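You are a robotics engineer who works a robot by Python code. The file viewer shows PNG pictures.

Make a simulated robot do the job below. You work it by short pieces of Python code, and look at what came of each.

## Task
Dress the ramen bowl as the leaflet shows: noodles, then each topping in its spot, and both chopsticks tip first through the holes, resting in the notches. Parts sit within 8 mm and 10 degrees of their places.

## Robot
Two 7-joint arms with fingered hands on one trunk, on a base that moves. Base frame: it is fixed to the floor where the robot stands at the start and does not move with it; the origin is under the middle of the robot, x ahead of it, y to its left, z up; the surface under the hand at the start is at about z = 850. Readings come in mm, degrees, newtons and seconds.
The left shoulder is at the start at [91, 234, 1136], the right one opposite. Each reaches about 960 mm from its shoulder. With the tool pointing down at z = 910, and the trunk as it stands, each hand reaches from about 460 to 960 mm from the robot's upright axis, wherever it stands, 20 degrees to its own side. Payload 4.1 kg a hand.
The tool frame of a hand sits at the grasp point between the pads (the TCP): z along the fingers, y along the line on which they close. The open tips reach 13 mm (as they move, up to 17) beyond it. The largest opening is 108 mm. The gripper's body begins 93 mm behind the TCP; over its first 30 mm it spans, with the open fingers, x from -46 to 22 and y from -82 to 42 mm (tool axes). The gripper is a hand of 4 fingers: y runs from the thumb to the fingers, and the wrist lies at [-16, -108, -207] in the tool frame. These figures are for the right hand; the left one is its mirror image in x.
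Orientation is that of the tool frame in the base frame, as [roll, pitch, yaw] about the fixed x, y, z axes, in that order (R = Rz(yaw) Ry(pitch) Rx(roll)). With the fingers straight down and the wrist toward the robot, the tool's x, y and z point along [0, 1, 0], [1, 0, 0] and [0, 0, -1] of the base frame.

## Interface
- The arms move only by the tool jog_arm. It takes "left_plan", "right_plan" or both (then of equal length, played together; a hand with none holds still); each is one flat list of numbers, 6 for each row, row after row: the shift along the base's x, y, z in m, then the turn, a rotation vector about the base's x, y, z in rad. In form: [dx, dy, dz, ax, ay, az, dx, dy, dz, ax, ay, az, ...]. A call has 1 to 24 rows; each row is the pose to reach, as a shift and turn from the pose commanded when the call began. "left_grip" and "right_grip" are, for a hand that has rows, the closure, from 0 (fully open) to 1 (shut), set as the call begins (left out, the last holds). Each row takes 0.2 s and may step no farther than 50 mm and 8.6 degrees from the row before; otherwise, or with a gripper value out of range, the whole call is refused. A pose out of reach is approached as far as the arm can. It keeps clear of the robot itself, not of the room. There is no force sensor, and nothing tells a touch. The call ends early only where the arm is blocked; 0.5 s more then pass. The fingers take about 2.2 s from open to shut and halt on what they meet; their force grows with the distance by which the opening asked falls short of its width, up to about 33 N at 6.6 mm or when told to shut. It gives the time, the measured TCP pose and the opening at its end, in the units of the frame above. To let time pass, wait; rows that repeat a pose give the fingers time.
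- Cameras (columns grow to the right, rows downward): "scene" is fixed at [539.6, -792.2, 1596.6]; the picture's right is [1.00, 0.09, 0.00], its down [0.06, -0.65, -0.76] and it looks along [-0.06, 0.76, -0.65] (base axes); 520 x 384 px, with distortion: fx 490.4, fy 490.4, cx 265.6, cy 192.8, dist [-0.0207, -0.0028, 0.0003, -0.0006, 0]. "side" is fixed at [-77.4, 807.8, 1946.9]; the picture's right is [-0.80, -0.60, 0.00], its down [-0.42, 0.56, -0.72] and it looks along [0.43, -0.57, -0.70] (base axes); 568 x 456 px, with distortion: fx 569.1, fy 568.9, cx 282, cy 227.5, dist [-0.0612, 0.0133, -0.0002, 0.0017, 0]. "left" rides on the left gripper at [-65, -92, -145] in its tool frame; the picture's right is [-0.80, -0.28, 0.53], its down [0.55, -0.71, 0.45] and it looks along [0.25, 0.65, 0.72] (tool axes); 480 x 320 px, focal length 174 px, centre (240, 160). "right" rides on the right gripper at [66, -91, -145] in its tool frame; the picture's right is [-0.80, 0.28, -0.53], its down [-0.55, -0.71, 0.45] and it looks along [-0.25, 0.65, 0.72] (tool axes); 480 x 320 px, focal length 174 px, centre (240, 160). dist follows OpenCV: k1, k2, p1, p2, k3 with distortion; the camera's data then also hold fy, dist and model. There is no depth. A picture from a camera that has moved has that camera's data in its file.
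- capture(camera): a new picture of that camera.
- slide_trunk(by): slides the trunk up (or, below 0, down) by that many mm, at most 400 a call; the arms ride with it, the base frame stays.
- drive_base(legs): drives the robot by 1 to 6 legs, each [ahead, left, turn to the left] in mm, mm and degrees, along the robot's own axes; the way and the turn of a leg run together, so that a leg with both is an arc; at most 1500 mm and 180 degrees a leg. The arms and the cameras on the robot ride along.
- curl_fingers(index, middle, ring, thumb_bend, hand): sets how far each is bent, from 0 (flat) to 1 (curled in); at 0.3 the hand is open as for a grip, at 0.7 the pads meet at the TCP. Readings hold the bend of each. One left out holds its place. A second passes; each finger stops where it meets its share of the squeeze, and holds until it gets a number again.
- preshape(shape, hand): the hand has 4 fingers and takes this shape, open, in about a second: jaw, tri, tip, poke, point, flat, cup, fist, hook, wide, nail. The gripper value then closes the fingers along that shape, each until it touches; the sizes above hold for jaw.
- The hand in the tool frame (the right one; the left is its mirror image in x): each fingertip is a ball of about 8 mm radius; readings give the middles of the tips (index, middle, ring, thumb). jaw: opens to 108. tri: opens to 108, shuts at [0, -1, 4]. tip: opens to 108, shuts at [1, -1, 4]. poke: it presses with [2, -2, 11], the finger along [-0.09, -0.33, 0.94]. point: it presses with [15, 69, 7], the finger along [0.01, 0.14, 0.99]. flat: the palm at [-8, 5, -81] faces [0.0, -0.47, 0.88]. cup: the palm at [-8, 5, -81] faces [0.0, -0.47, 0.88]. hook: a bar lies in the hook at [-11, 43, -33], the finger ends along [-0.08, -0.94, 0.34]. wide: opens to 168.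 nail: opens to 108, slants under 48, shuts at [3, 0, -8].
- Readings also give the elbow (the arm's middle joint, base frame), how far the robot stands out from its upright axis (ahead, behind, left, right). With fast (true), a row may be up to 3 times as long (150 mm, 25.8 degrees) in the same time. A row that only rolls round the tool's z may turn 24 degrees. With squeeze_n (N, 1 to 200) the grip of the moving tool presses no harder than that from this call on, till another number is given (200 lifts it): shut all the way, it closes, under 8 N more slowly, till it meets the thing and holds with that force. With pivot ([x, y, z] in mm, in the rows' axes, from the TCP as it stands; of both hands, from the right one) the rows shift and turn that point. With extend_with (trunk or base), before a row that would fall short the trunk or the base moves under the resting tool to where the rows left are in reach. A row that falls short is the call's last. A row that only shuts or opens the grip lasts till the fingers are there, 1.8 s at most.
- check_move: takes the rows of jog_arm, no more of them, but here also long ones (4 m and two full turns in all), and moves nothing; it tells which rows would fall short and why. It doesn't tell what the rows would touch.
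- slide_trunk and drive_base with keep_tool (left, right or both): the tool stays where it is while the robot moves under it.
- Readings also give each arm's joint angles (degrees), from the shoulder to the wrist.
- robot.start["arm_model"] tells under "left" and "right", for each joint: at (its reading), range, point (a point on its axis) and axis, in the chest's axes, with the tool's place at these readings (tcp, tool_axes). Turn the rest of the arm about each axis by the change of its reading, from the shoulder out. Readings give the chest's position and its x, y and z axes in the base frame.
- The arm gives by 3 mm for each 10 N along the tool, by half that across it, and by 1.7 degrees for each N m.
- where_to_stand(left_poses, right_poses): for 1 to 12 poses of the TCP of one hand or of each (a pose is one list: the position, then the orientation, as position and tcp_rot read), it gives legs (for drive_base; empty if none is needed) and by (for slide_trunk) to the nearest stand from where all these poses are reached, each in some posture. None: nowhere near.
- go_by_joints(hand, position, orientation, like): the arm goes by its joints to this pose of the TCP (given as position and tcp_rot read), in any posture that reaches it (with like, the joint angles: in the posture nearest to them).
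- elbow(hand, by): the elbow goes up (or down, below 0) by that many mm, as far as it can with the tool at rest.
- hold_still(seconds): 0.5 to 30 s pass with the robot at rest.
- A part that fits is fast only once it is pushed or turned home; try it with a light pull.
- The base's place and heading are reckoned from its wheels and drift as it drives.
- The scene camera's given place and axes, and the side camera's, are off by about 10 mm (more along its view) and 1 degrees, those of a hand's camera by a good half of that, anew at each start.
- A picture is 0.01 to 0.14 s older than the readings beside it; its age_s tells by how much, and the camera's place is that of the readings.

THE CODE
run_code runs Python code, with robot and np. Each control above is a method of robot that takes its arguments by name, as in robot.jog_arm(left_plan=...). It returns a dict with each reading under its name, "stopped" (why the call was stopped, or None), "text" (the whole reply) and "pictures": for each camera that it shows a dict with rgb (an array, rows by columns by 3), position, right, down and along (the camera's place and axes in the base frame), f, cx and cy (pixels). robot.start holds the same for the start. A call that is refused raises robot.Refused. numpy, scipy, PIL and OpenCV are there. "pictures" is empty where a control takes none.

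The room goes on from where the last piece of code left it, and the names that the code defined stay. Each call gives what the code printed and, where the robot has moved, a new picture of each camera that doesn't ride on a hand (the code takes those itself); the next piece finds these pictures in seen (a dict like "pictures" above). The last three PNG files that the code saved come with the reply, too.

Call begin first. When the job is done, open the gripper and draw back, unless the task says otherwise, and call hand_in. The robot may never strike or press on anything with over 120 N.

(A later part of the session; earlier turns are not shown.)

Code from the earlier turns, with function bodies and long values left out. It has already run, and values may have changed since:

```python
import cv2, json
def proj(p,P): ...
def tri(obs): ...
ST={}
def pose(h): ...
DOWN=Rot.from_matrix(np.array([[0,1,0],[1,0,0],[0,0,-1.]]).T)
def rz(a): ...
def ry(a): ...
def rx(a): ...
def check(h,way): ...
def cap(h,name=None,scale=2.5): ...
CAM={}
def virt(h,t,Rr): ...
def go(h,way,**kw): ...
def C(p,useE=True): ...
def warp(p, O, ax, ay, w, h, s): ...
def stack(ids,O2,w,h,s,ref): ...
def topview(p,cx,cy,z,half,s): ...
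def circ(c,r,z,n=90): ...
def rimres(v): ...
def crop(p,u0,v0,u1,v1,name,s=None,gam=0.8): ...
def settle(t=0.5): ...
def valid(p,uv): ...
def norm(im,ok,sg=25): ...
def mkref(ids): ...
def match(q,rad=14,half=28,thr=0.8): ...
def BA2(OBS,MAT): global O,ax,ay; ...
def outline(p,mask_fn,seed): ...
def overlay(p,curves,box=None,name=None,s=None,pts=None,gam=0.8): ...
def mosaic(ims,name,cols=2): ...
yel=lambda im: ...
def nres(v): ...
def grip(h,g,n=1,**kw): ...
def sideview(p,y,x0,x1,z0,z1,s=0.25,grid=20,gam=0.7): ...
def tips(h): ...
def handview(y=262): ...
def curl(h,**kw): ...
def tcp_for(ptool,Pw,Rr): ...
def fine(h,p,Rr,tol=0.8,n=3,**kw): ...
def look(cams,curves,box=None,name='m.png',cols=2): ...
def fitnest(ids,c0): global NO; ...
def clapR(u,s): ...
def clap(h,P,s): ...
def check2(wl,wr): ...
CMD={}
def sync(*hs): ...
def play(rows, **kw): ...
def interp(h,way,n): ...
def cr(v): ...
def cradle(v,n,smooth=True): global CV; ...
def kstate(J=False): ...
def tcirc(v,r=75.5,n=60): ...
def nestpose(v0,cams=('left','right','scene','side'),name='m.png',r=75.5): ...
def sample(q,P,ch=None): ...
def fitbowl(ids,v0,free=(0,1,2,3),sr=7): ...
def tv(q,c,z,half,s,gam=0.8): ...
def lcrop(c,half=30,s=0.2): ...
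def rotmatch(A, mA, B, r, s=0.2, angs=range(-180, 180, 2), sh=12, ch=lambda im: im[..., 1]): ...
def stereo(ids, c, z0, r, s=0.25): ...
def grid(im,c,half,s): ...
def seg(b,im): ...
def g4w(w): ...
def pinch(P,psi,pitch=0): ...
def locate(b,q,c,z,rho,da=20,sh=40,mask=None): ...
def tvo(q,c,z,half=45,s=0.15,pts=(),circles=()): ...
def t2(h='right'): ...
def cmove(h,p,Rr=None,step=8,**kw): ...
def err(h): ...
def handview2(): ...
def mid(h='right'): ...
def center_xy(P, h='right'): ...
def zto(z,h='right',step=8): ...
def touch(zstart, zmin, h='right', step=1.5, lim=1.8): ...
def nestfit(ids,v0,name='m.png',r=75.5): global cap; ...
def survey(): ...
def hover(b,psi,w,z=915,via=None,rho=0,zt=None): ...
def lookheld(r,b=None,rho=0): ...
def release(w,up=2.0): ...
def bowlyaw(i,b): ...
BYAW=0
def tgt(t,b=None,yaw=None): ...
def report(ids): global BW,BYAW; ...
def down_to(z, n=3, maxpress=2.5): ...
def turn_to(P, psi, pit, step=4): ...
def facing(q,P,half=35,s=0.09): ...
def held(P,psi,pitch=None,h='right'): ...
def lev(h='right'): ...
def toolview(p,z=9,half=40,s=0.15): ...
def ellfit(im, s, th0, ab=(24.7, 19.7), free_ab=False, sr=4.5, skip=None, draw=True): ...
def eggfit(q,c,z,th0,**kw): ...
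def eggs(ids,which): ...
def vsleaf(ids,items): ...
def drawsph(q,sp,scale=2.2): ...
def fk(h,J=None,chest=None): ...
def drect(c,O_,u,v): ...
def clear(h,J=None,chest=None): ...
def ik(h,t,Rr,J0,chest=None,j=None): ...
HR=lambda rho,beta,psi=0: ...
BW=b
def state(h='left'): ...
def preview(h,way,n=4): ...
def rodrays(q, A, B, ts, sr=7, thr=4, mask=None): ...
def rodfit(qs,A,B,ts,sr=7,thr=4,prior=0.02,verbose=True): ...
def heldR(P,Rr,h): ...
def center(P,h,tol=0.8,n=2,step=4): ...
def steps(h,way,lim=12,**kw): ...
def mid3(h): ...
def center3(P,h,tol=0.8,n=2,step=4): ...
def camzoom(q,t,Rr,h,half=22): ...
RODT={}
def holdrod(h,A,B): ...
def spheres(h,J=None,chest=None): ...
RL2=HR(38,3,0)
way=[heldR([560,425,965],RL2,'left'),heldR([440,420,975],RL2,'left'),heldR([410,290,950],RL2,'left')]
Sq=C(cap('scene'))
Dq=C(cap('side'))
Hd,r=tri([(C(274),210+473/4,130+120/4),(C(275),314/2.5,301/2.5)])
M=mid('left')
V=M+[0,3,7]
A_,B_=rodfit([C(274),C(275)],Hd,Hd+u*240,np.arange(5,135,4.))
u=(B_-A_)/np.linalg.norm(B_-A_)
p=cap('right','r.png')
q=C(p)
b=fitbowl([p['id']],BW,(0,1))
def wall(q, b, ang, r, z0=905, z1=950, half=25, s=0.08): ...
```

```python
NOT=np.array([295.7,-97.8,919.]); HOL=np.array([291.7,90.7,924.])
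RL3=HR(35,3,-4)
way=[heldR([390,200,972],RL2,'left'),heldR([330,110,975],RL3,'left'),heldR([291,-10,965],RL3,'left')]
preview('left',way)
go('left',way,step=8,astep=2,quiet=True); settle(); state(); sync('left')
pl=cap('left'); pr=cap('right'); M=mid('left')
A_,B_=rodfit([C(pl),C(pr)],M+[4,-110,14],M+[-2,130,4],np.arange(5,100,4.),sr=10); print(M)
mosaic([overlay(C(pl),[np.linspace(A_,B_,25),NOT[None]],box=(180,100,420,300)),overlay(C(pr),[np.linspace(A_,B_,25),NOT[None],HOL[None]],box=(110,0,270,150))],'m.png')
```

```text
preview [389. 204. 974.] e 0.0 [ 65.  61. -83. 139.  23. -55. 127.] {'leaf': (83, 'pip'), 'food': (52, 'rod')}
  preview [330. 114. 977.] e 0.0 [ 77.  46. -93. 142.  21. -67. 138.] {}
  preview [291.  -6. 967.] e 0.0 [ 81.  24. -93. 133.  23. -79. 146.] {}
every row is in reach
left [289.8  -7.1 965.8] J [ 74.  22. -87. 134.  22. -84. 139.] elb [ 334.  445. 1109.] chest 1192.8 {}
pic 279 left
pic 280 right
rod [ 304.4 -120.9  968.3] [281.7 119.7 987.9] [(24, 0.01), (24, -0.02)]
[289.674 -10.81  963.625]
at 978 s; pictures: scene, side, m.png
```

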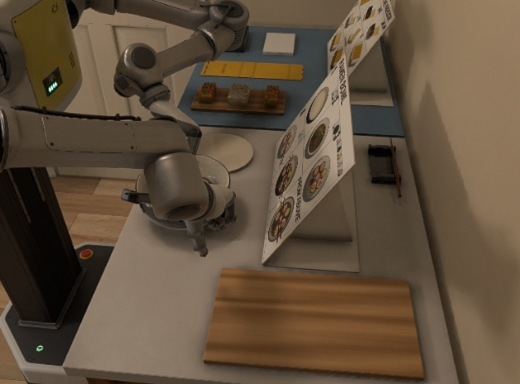

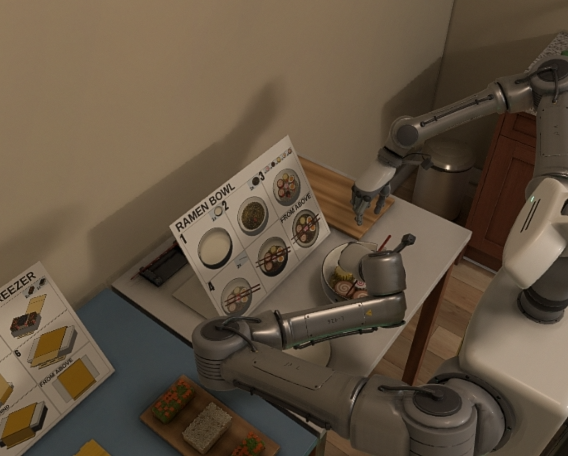

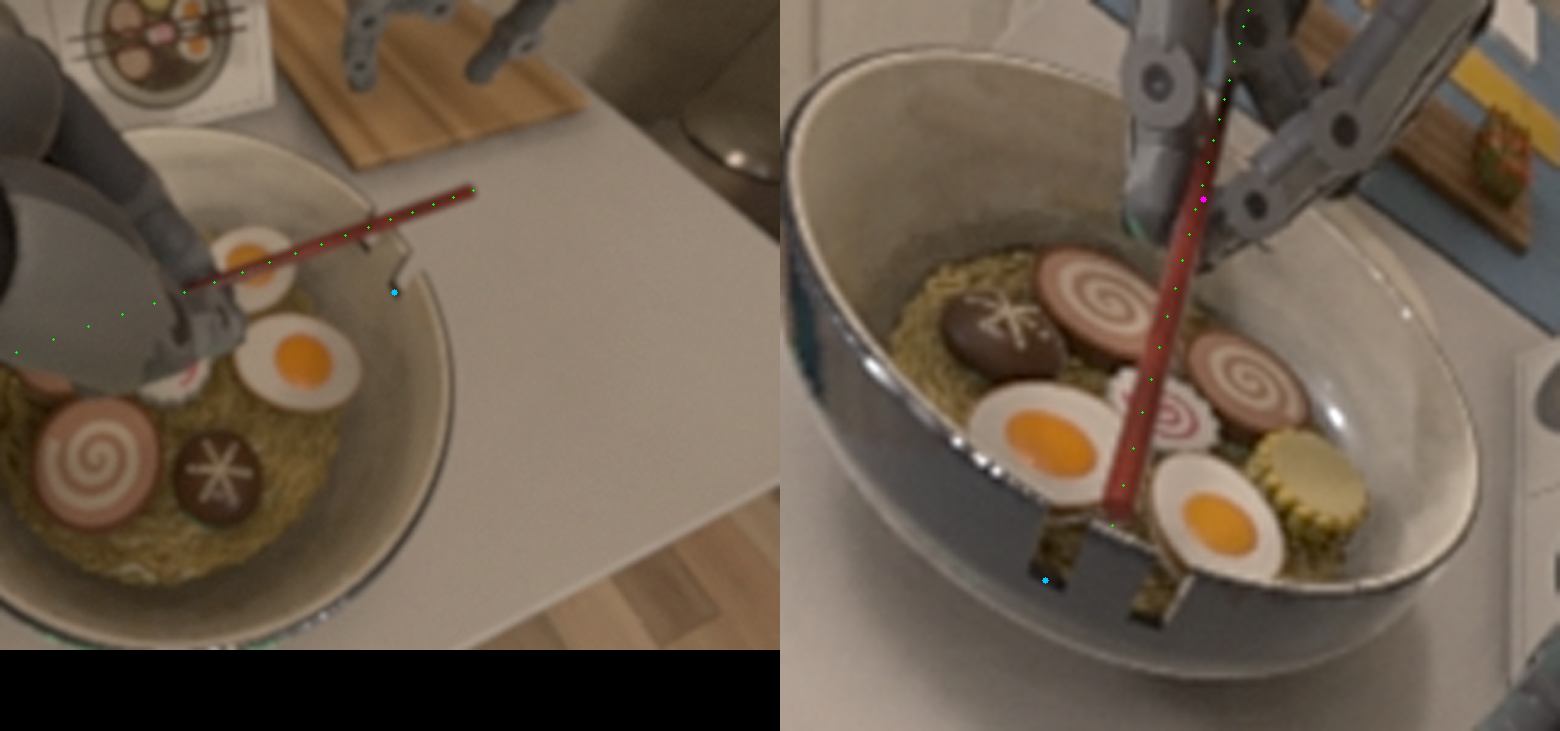

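```python
def pivot_move(h,Pv,Q,d=(0,0,0),step=3):
    p,Rr=CMD[h]; Pv=np.array(Pv,float); t=pose(h)[0]
    cmove(h,p+(Q.apply(t-Pv)-(t-Pv))+np.array(d,float),Q*Rr,step=step); settle()
def at_y(A,B,y): return A+(B-A)*(y-A[1])/(B[1]-A[1])
def rodlook(A,B,ts=np.arange(5,100,4.),sr=9):
    pl=cap('left'); pr=cap('right'); A,B=rodfit([C(pl),C(pr)],A,B,ts,sr=sr); u=(B-A)/np.linalg.norm(B-A)
    print(' at notch',at_y(A,B,NOT[1]).round(1),'at far rim',at_y(A,B,93).round(1),'pitch',np.degrees(np.arcsin(u[2])).round(1),'mid',mid('left').round(1))
    mosaic([overlay(C(pl),[np.linspace(A,B,25),np.array([NOT,NOT+[0,0,24]])],box=(200,120,380,270)),overlay(C(pr),[np.linspace(A,B,25),np.array([NOT,NOT+[0,0,24]]),HOL[None]],box=(120,10,250,140))],'m.png'); return A,B
Pv=at_y(A_,B_,-10); Q=rz(-4.2)*rx(3.5); d=np.array([0,0,-13.])
pivot_move('left',Pv,Q,d,step=2)
A_,B_=rodlook(Pv+Q.apply(A_-Pv)+d,Pv+Q.apply(B_-Pv)+d)
```

```text
pic 281 left
pic 282 right
rod [ 295.8 -120.6  948.8] [291.  119.4 982.9] [(24, 0.01), (24, -0.01)]
 at notch [295.4 -97.8 952. ] at far rim [291.5  93.  979.2] pitch 8.1 mid [290.7  -8.7 951.7]
at 981 s; pictures: scene, side, m.png
```

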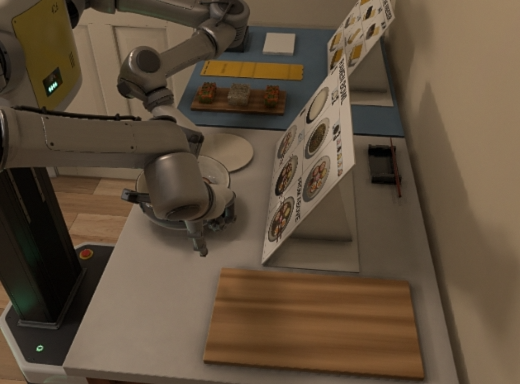

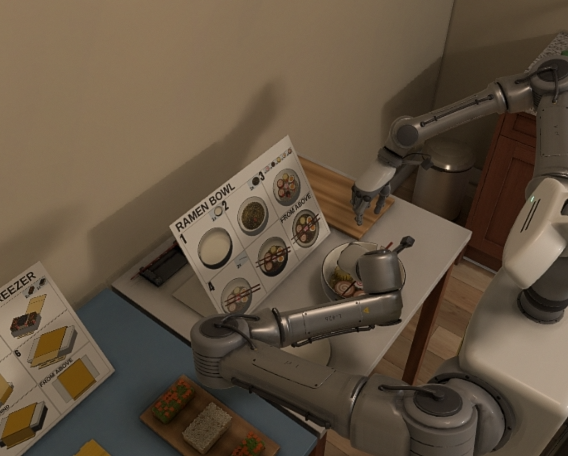

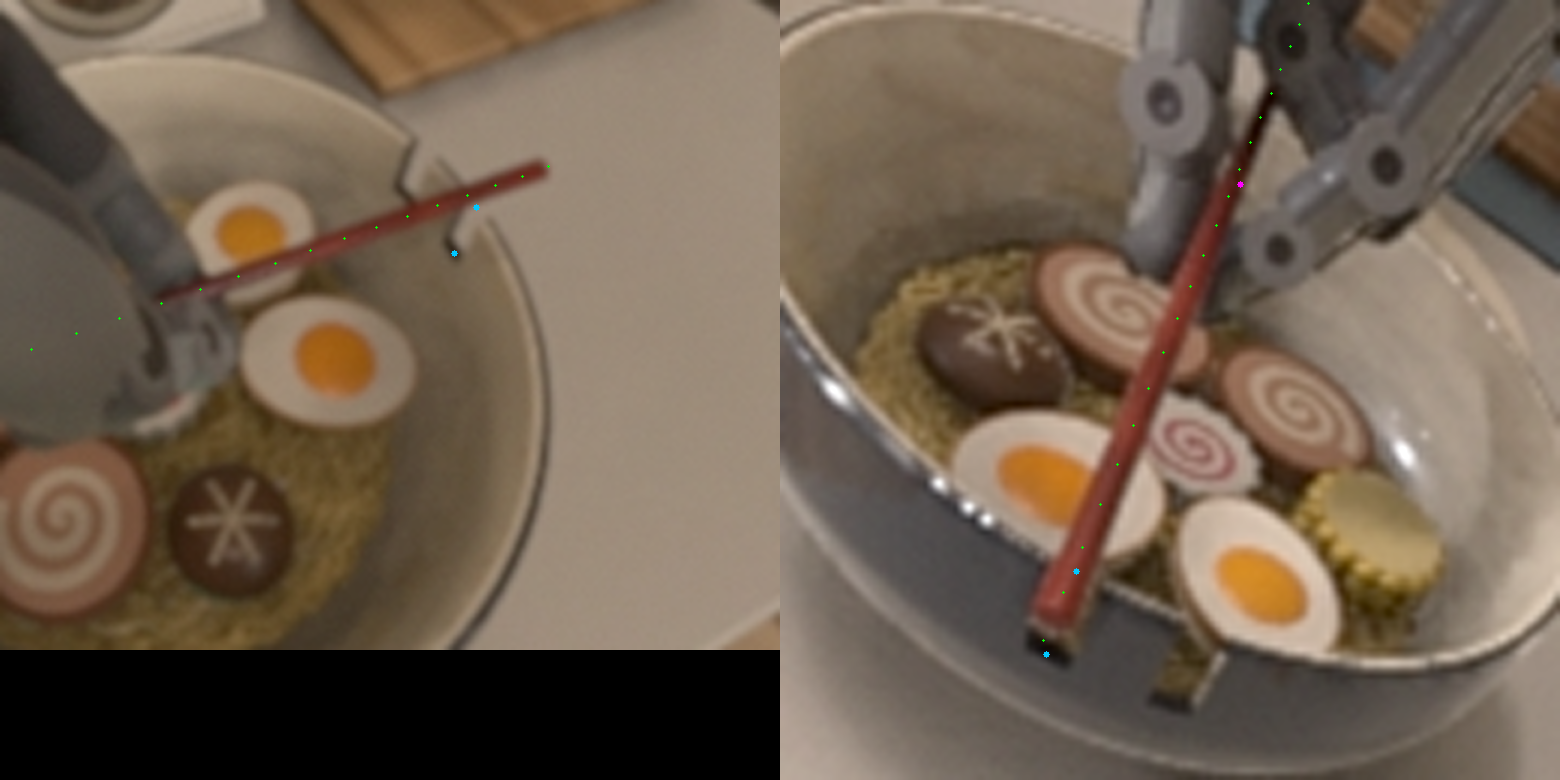

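```python
d=np.array([0.3,0,-13.]); cmove('left',CMD['left'][0]+d,step=1.5); settle()
A_,B_=rodlook(A_+d,B_+d)
```

```text
pic 283 left
pic 284 right
rod [ 296.6 -120.8  936.9] [291.2 119.7 967.4] [(24, 0.04), (24, 0.02)]
 at notch [296.1 -97.8 939.8] at far rim [291.8  93.  964. ] pitch 7.2 mid [290.5  -8.8 937.8]
at 984 s; pictures: scene, side, m.png
```

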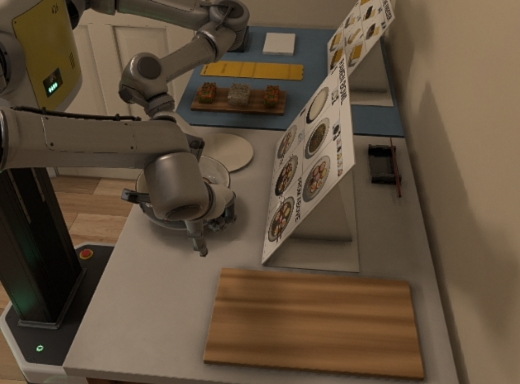

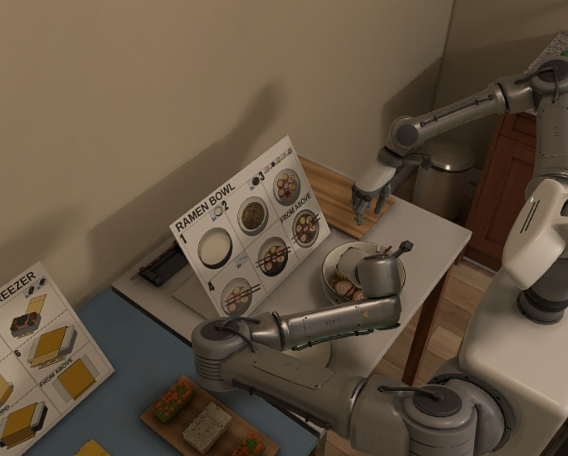

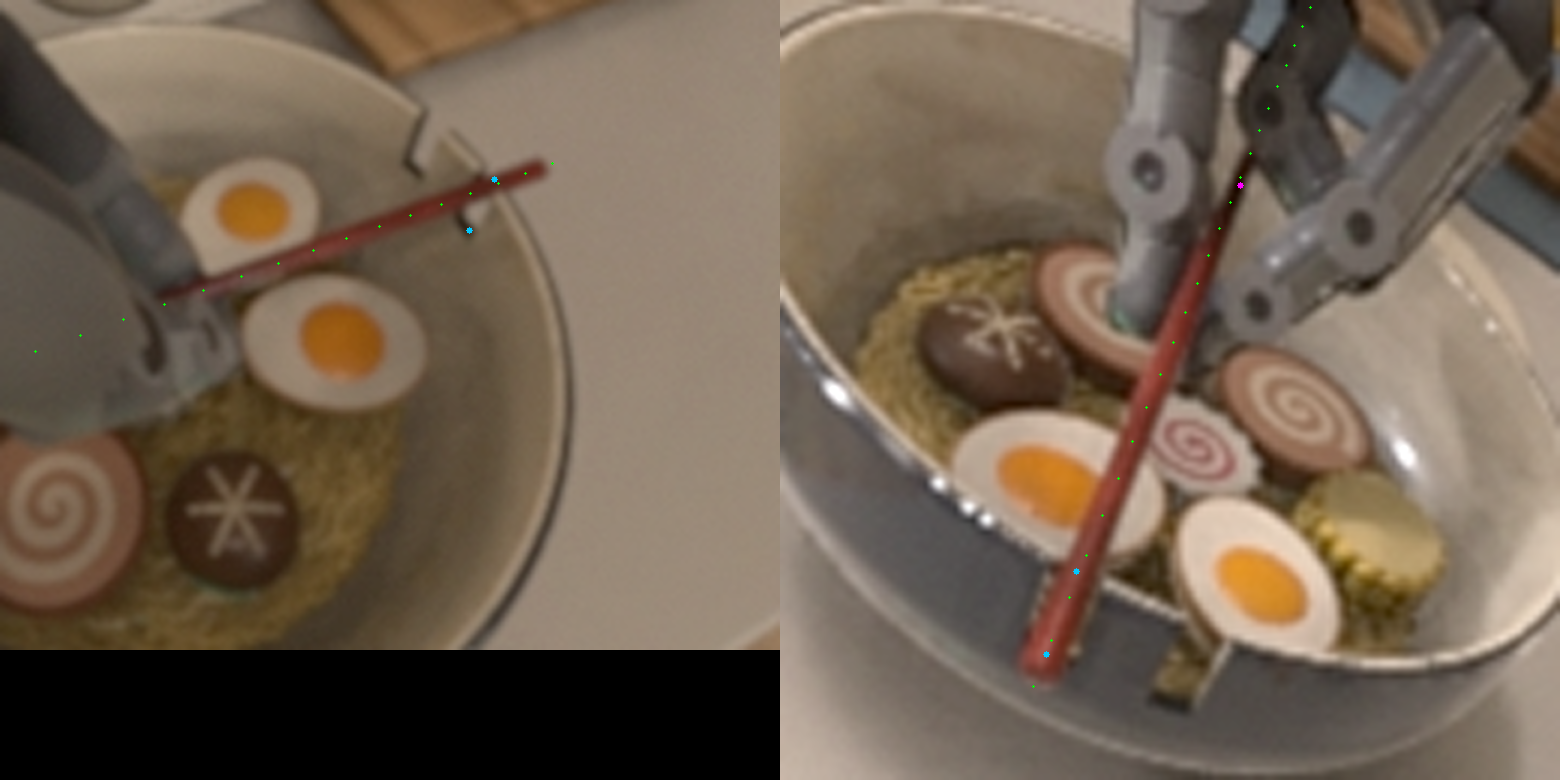

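```python
d=np.array([0,0,-17.]); cmove('left',CMD['left'][0]+d,step=1.5); settle()
A_,B_=rodlook(A_+d,B_+d); state()
```

```text
pic 285 left
pic 286 right
rod [ 296.9 -120.4  917.4] [291.1 119.  955.8] [(21, 0.02), (24, 0.05)]
 at notch [296.4 -97.8 921.1] at far rim [291.7  93.  951.7] pitch 9.1 mid [290.   -9.6 922.5]
left [290.4  -6.  924.9] J [ 72.  22. -91. 131.  20. -79. 134.] elb [ 328.  447. 1093.] chest 1190.6 {'table': (71, 'rod')}
at 987 s; pictures: scene, side, m.png
```

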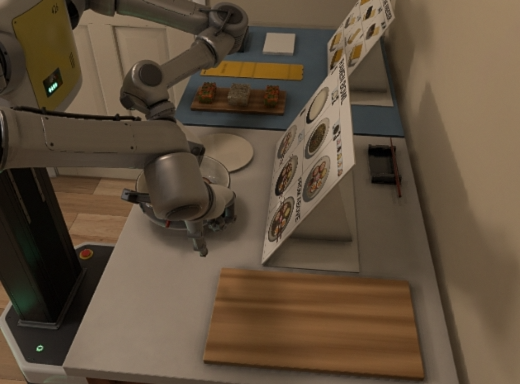

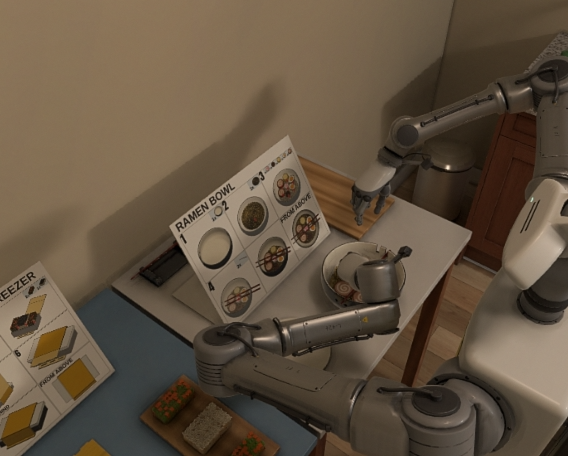

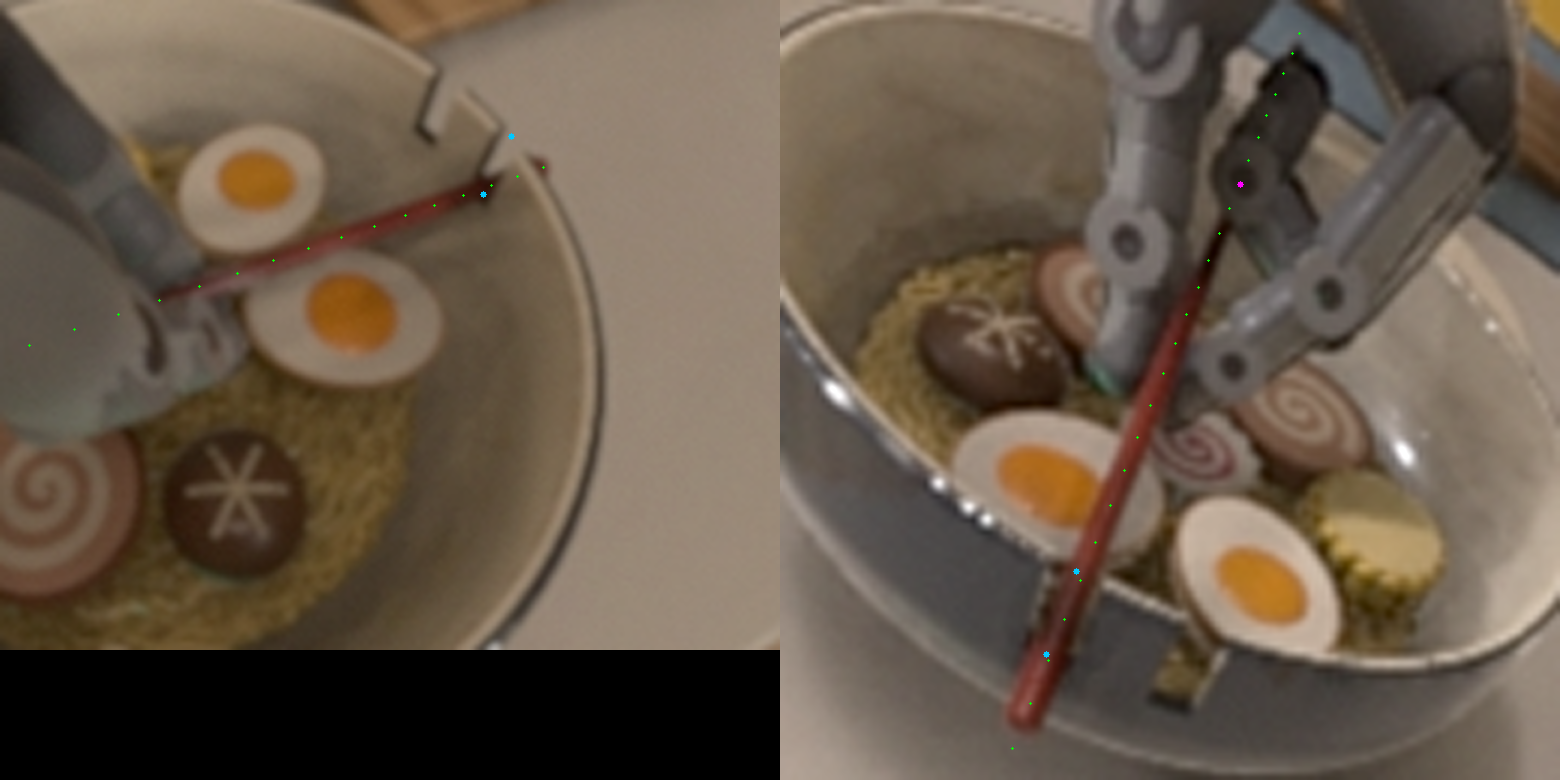

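```python
Pv=mid('left')+[0,2,8]
print(check('left',[(CMD['left'][0],rx(14)*CMD['left'][1])]).split('\n')[0])
pivot_move('left',Pv,rx(14),[0,0,-1.5],step=2); print(mid('left'))
grip('left',g4w(20),3,squeeze_n=200); settle()
pr=cap('right')
cmove('left',CMD['left'][0]+[0,0,25],step=3); cmove('left',CMD['left'][0]+[0,10,45],step=10); settle(); RODT.clear(); state()
pl=cap('left'); pr2=cap('right')
A_,B_=rodfit([C(pl),C(pr2)],[296,-120,920],[291.5,119,948],np.arange(5,200,4.))
mosaic([overlay(C(pr),[NOT[None]],box=(120,10,250,140)),overlay(C(pr2),[np.linspace(A_,B_,13),HOL[None]],box=(120,10,250,140)),overlay(C(pl),[np.linspace(A_,B_,13)],box=(150,120,380,320))],'m.png')
```

```text
every row is in reach
[290.616  -6.979 920.226]
left grip 0.7927927927927928 w 20.7 [0.61, 0.93, 0.95, 0.63] [[0.3, 18.9, 4.3], [8.5, -4.9, -50.7], [27.0, -8.4, -60.0], [1.2, -19.3, 3.2]] 
pic 287 right
left [291.8   4.9 993. ] J [ 86.  21. -81. 133.  46. -91. 130.] elb [ 350.  407. 1187.] chest 1191.8 {}
pic 288 left
pic 289 right
rod [ 294.9 -120.   919.7] [295.1 118.8 950.3] [(29, 0.03), (49, 0.03)]
at 996 s; pictures: scene, side, m.png
```

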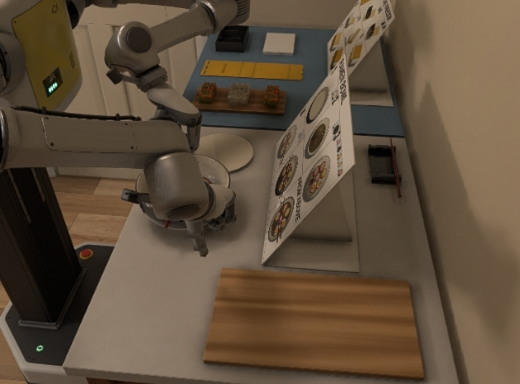

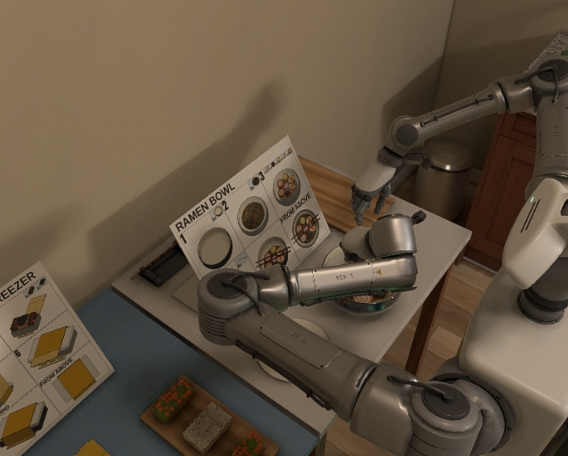

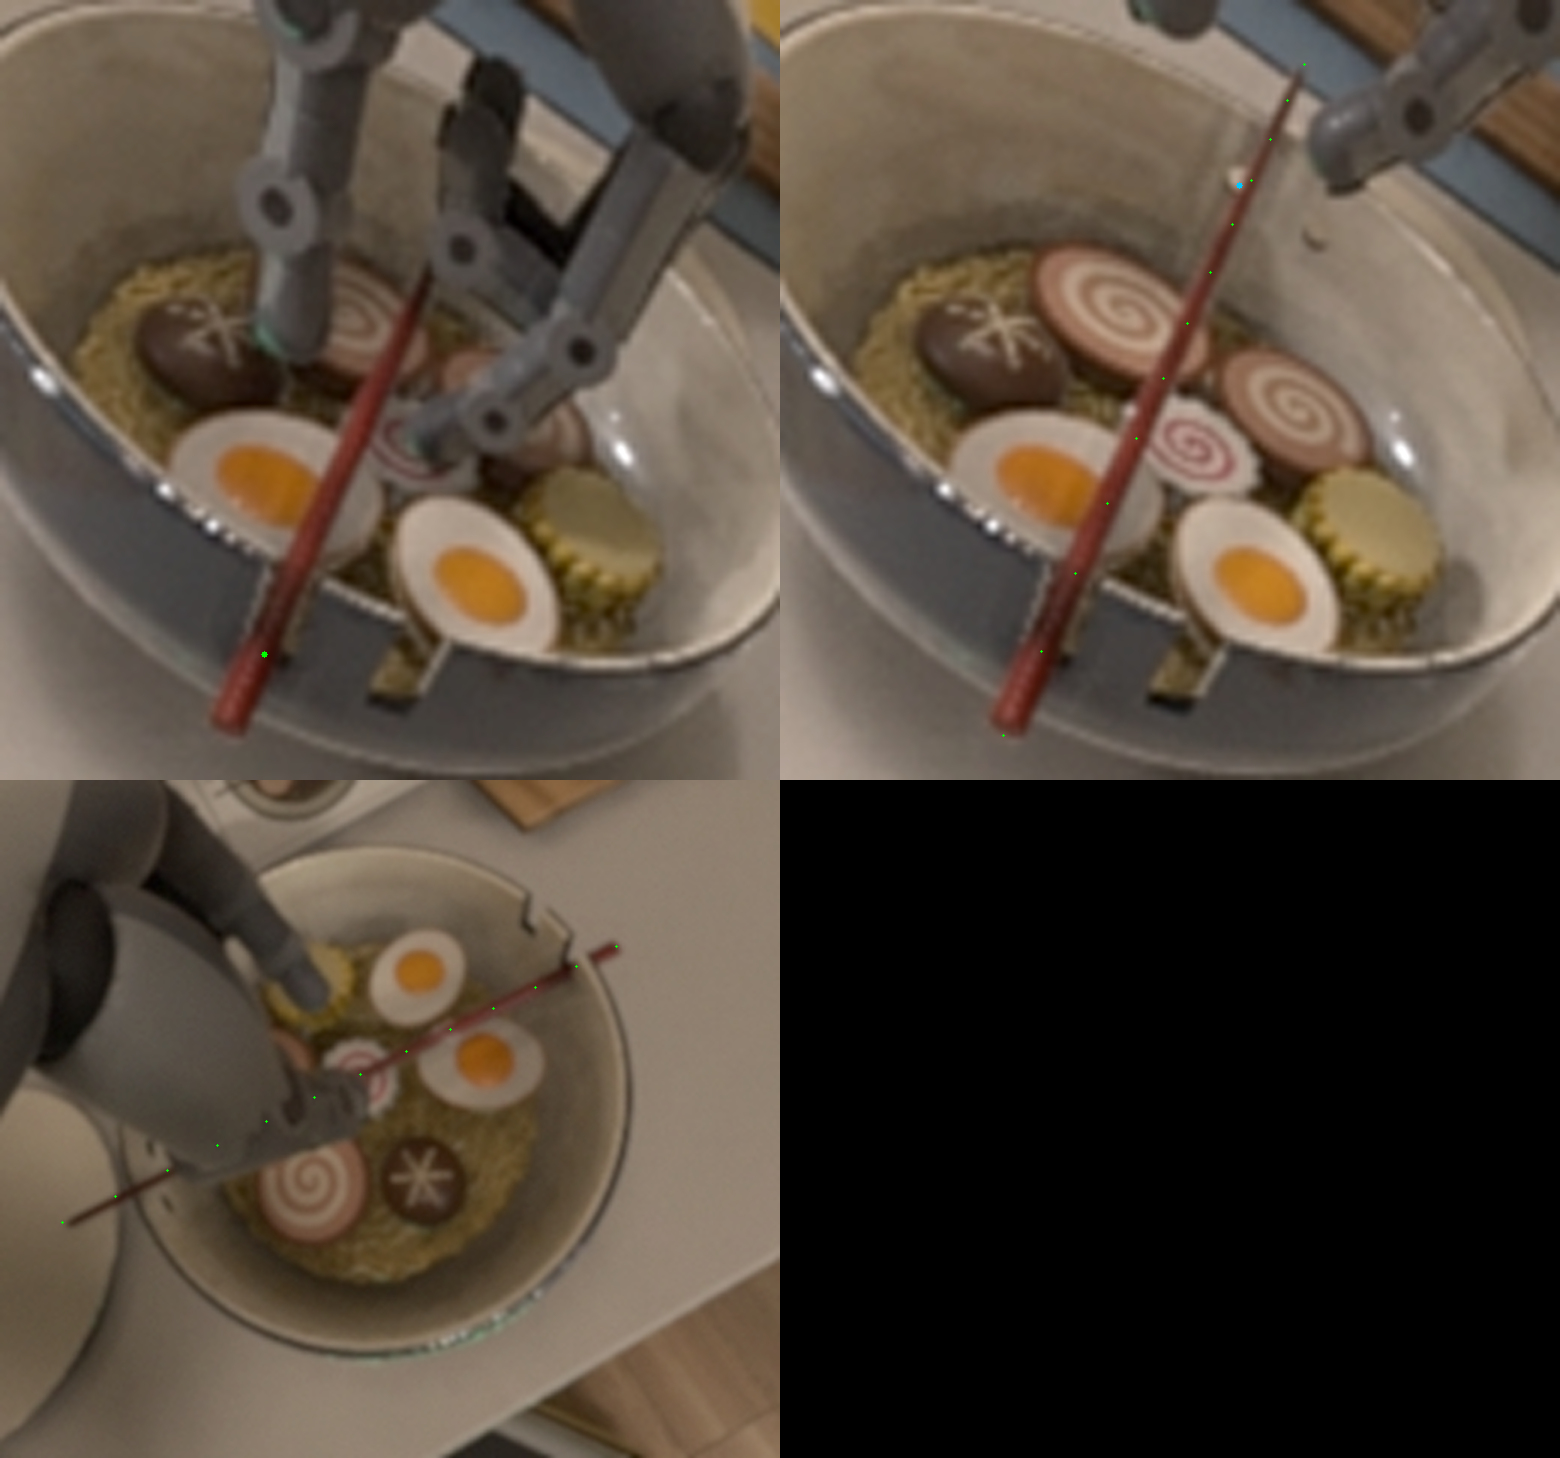

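```python
Rw=rz(70)*ry(-18)*DOWN; c_,M_=CAM['right']; tw=np.array([297,-215,1040.])-Rw.apply(c_); print(tw, proj(virt('right',tw,Rw),[HOL,NOT,NOT+[0,-55,3],HOL+[0,30,25]]).round(0).tolist())
preview('right',[(tw,Rw)])
RL=HR(-8,0,1); G=at_y(A_,B_,60)
preview('left',[heldR(G+[0,0,35],RL,'left'),heldR(G,RL,'left'),heldR([293,27,924],RL,'left'),heldR([292,61,917],RL,'left')])
```

```text
[ 403.945 -114.141  930.217] [[157.0, 71.0], [124.0, 156.0], [97.0, 217.0], [166.0, 50.0]]
  preview [ 404. -114.  930.] e 0.0 [ 79.  89. -95. 115. 154. -28. -76.] {}
every row is in reach
  preview [295.  59. 981.] e 0.0 [  95.   14.  -85.  128.   64. -109.  130.] {}
  preview [295.  59. 946.] e 0.0 [  93.   13.  -89.  127.   59. -107.  131.] {}
  preview [293.  26. 928.] e 0.0 [  93.    8.  -91.  121.   58. -106.  131.] {}
  preview [292.  60. 921.] e 0.0 [  91.   12.  -93.  127.   56. -106.  132.] {}
every row is in reach
at 996 s; pictures: scene, side
```

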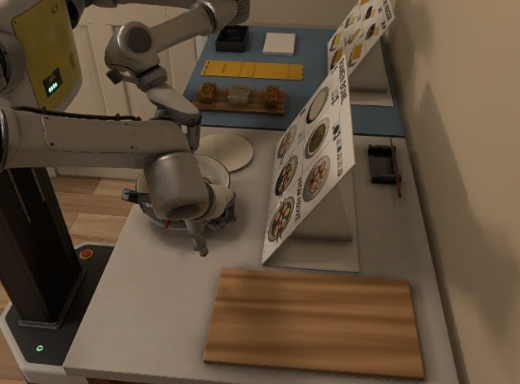

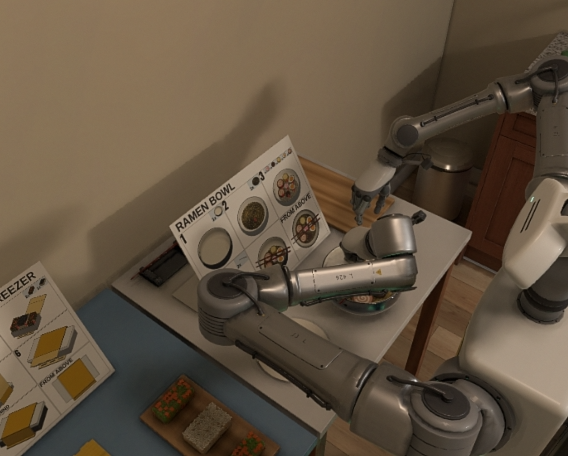

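```python
grip('right',g4w(12),3); tw=tw+[0,-8,3]
go('right',[(tw,Rw)],step=15,astep=4,quiet=True); settle(); state('right')
RL=HR(-3,0,1)
go('left',[heldR(G+[0,0,35],RL,'left')],step=12,astep=3,quiet=True); settle(); state(); sync('left')
pr=cap('right'); qr=C(pr); b=fitbowl([pr['id']],BW,(0,1))
pl=cap('left'); A_,B_=rodfit([C(pl),qr],A_,B_,np.arange(5,200,4.)); G=at_y(A_,B_,60); print(G)
center(G+[0,0,10],'left',n=1); center(G+[0,0,0.5],'left'); print(t2('left'))
pr=cap('right'); pl=cap('left')
mosaic([overlay(C(pr),[t2('left'),HOL[None]],box=(110,20,210,120)),overlay(C(pl),[t2('left'),np.linspace(A_,B_,25)],box=(190,140,330,260)),wall(C(pr),b,90+BYAW,92.5)],'m.png')
```

```text
right grip 0.8648648648648649 w 15.9 [0.65, 0.93, 0.95, 0.64] [[0.5, 14.4, 4.2], [-9.4, -4.3, -51.4], [-27.3, -8.3, -60.2], [0.5, -16.1, 2.0]] 
right [ 404.1 -121.4  934.2] J [ 79.  90. -96. 115. 154. -29. -76.] elb [ 102. -408. 1287.] chest 1191.8 {}
left [295.5  60.3 982. ] J [ 100.   17.  -90.  132.   62. -100.  137.] elb [ 343.  354. 1278.] chest 1195.5 {}
pic 290 right
bowl [305.4   0.4  97.2 943. ] 13 0.2
pic 291 left
rod [ 294.  -120.2  921.7] [294.  119.1 947.6] [(43, -0.02), (49, 0.01)]
[293.992  60.    941.218]
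[[313.898  60.294 940.655]
 [275.688  60.604 941.736]]
pic 292 right
pic 293 left
at 1007 s; pictures: scene, side, m.png
```

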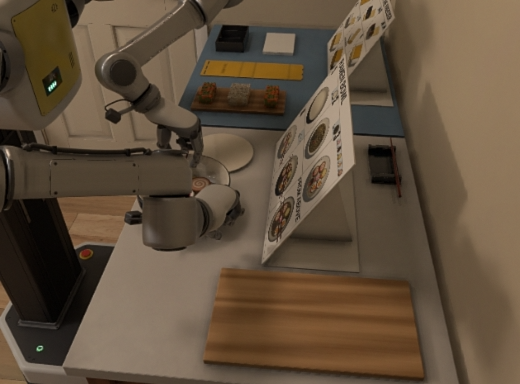

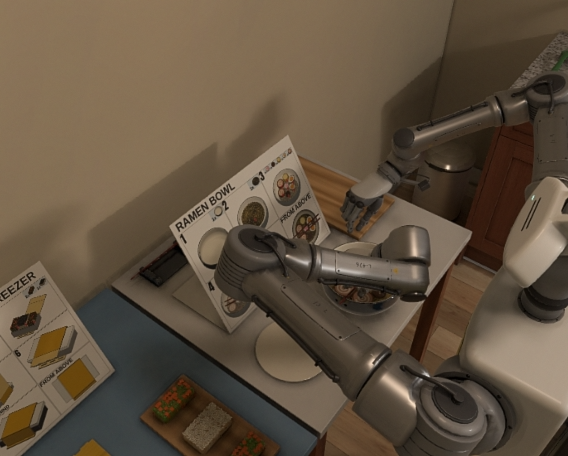

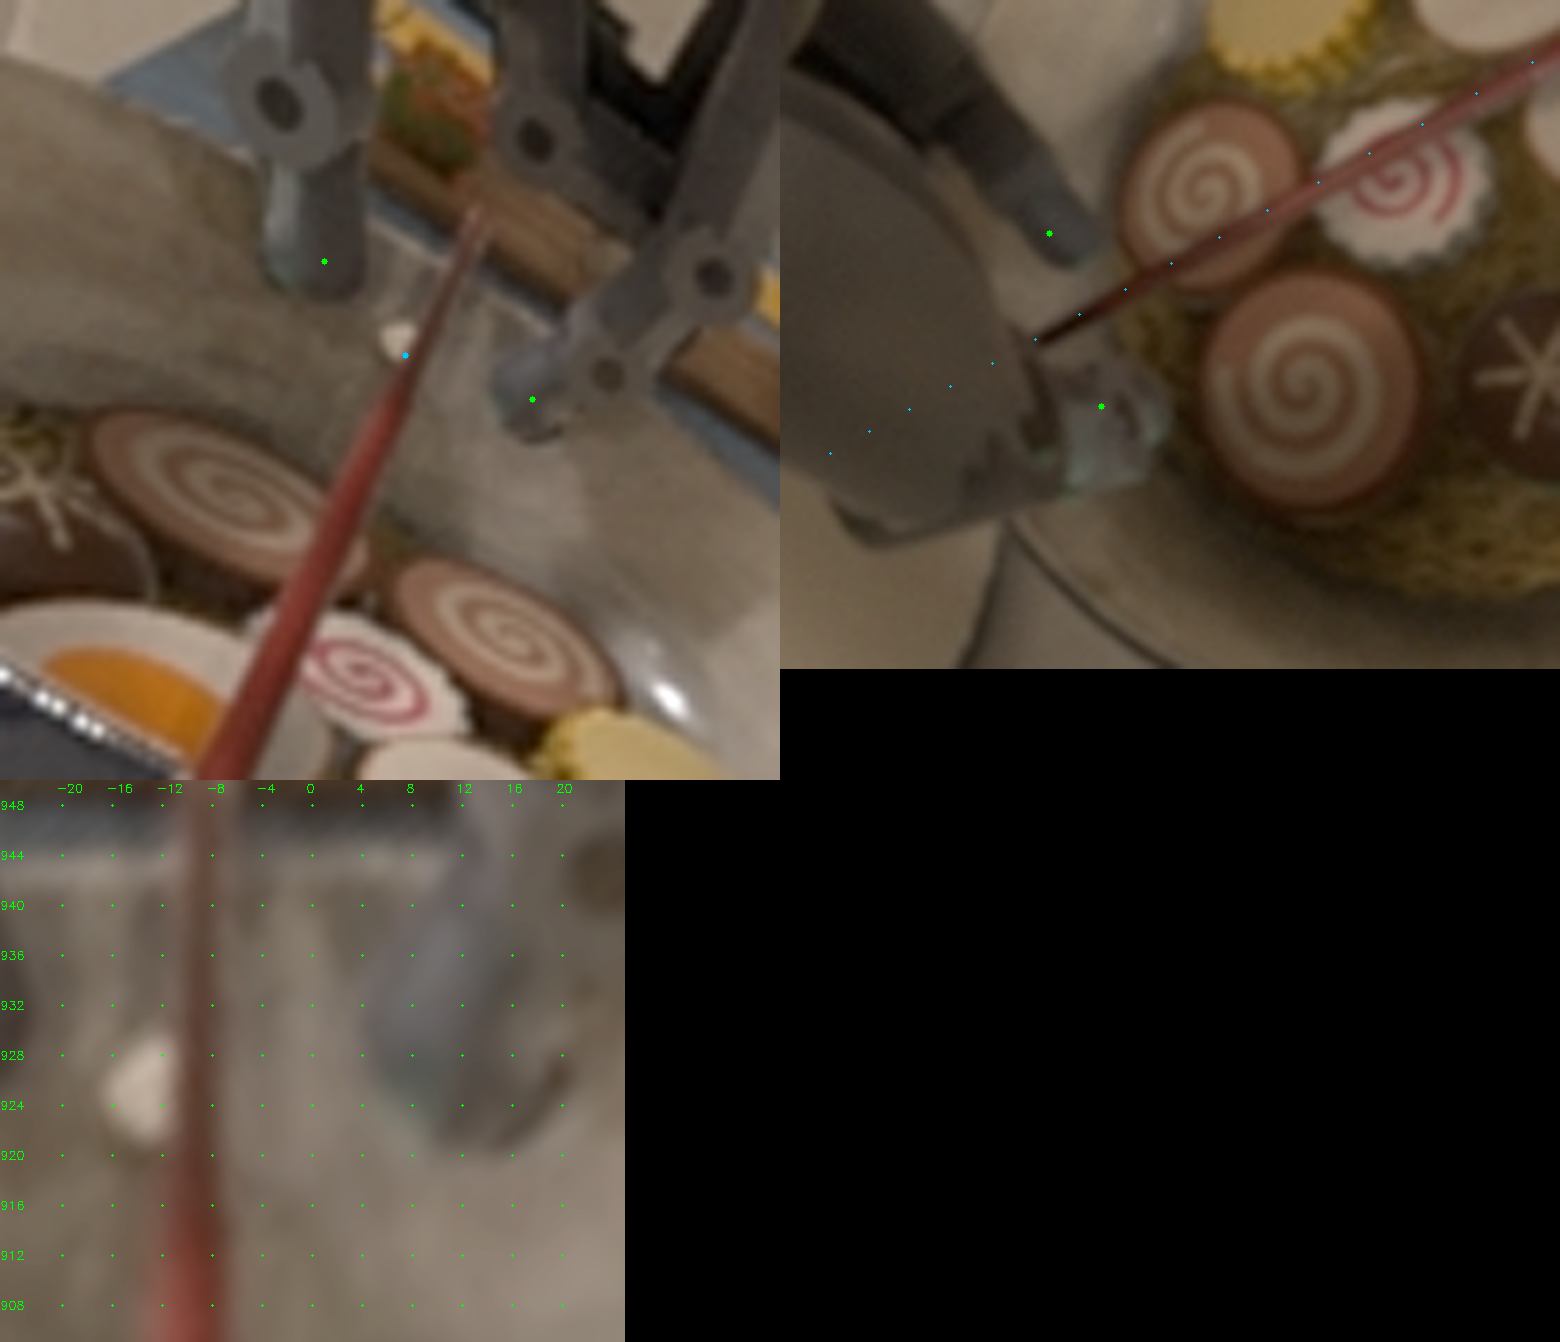

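```python
def xzview(q,y,x,z,half=25,s=0.08,pts=()):
    n=int(2*half/s); im,_=warp(q,[x-half,y,z+half],[1,0,0],[0,0,-1],n,n,s); im=np.ascontiguousarray(np.clip((im/255.)**.65*300,0,255).astype(np.uint8))
    for k in range(-20,21,4):
        X=int(round(x))+k; Z=int(round(z))+k
        cv2.putText(im,str(X),(int((X-x+half)/s)-10,12),0,.4,(0,255,0)); cv2.putText(im,str(Z),(0,int((z+half-Z)/s)+4),0,.4,(0,255,0))
        for j in range(-20,21,4): cv2.circle(im,(int((X-x+half)/s),int((z+half-int(round(z))-j)/s)),1,(0,255,0),-1)
    for P in pts:
        o=q['position']; P=o+(P-o)*(y-o[1])/(P[1]-o[1]); cv2.drawMarker(im,(int((P[0]-x+half)/s),int((z+half-P[2])/s)),(0,200,255),0,16,1)
    return im
def look2(A,B,ts=np.arange(60,170,4.)):
    pl=cap('left'); pr=cap('right'); A,B=rodfit([C(pl),C(pr)],A,B,ts,sr=8); M=mid('left')
    print(' mid',M.round(1),'w',ST['left_width'],'rod at pinch',(at_y(A,B,M[1])-M).round(1),'at notch',at_y(A,B,NOT[1]).round(1),'tips gap',np.linalg.norm(np.diff(t2('left'),axis=0)).round(1))
    mosaic([xzview(C(pr),HOL[1],HOL[0],HOL[2]+4,pts=[B,M]),overlay(C(pl),[t2('left'),np.linspace(A,B,25)],box=(200,110,370,246),s=4.6)],'m.png'); return A,B
grip('left',g4w(12),2); settle(); center(G+[0,0,1.0],'left',n=1)
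grip('left',1.0,1,squeeze_n=3); settle(0.5); print(ST['left_width'],t2('left'))
cmove('left',CMD['left'][0]+[0,0,3],step=3); cmove('left',CMD['left'][0]+[0,-33,-4],step=5); settle()
A_,B_=look2(A_+[0,-33,-3],B_+[0,-33,0])
```

```text
left grip 0.8648648648648649 w 15.0 [0.63, 0.93, 0.95, 0.64] [[0.1, 15.3, 5.4], [9.2, -4.1, -50.7], [27.3, -7.8, -58.9], [-0.3, -16.1, 3.2]] 
left grip 1.0 w 0.3 [0.68, 0.94, 0.96, 0.69] [[-2.1, 5.7, 5.3], [9.5, -3.1, -53.6], [26.6, -8.2, -60.6], [-1.2, -10.8, 4.3]] 
0.3 [[299.034  57.778 941.201]
 [283.221  58.352 943.121]]
pic 294 left
pic 295 right
rod [ 294.1 -152.9  916.3] [291.3  85.8 950.3] [(27, 0.04), (28, 0.02)]
 mid [290.6  25.  941.3] w 0.3 rod at pinch [1.4 0.  0.4] at notch [293.5 -97.8 924.1] tips gap 15.9
at 1014 s; pictures: scene, side, m.png
```

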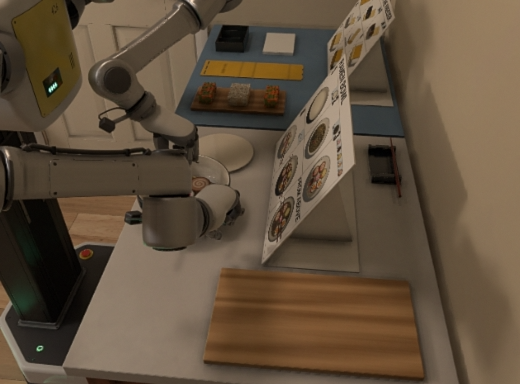

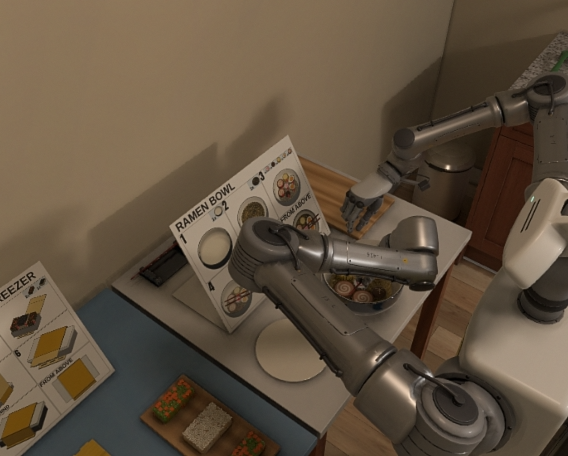

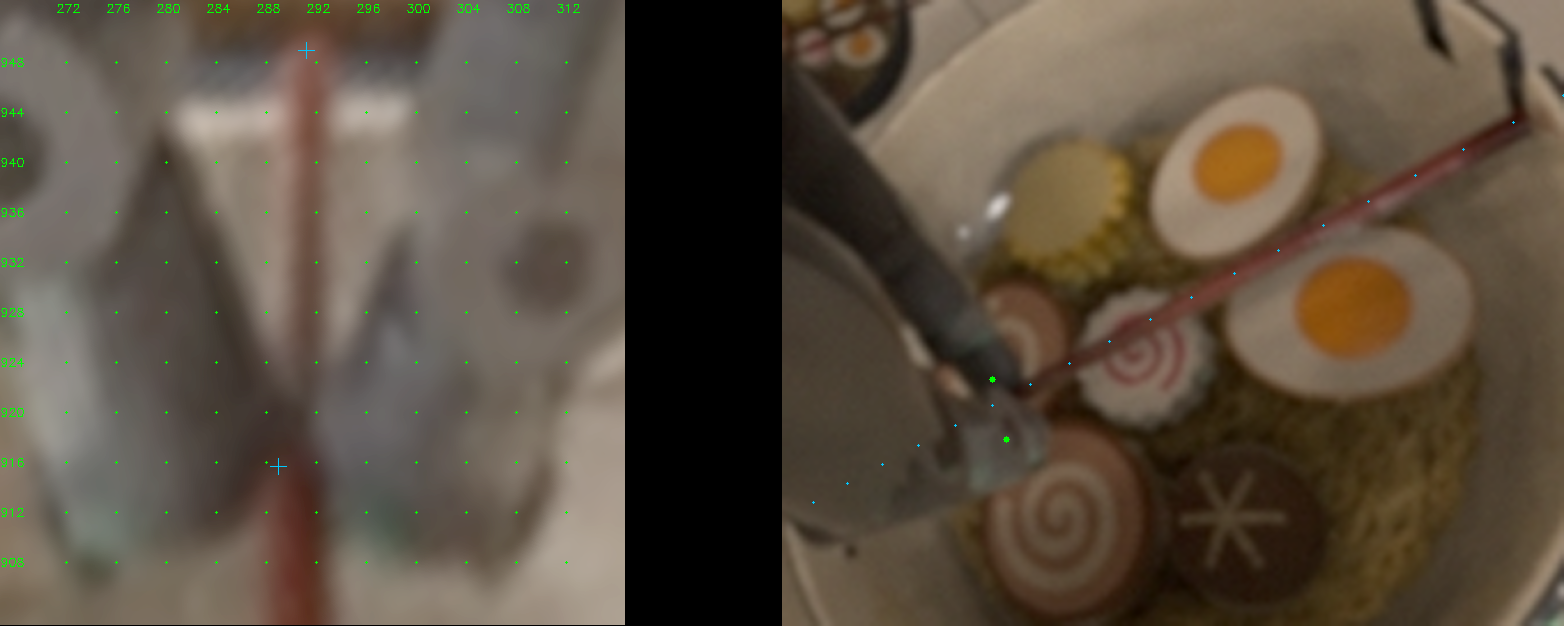

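```python
cmove('left',CMD['left'][0]+[0,-1,-17.5],step=4); settle()
A_,B_=look2(np.array([294.5,-154,923.5]),np.array([291.3,85,924]))
```

```text
pic 296 left
pic 297 right
rod [ 294.3 -154.   928.2] [291.   85.  925.2] [(24, -0.03), (28, 0.02)]
 mid [291.1  24.2 923.3] w 0.3 rod at pinch [ 0.7 -0.   2.7] at notch [293.5 -97.8 927.5] tips gap 15.9
at 1016 s; pictures: scene, side, m.png
```

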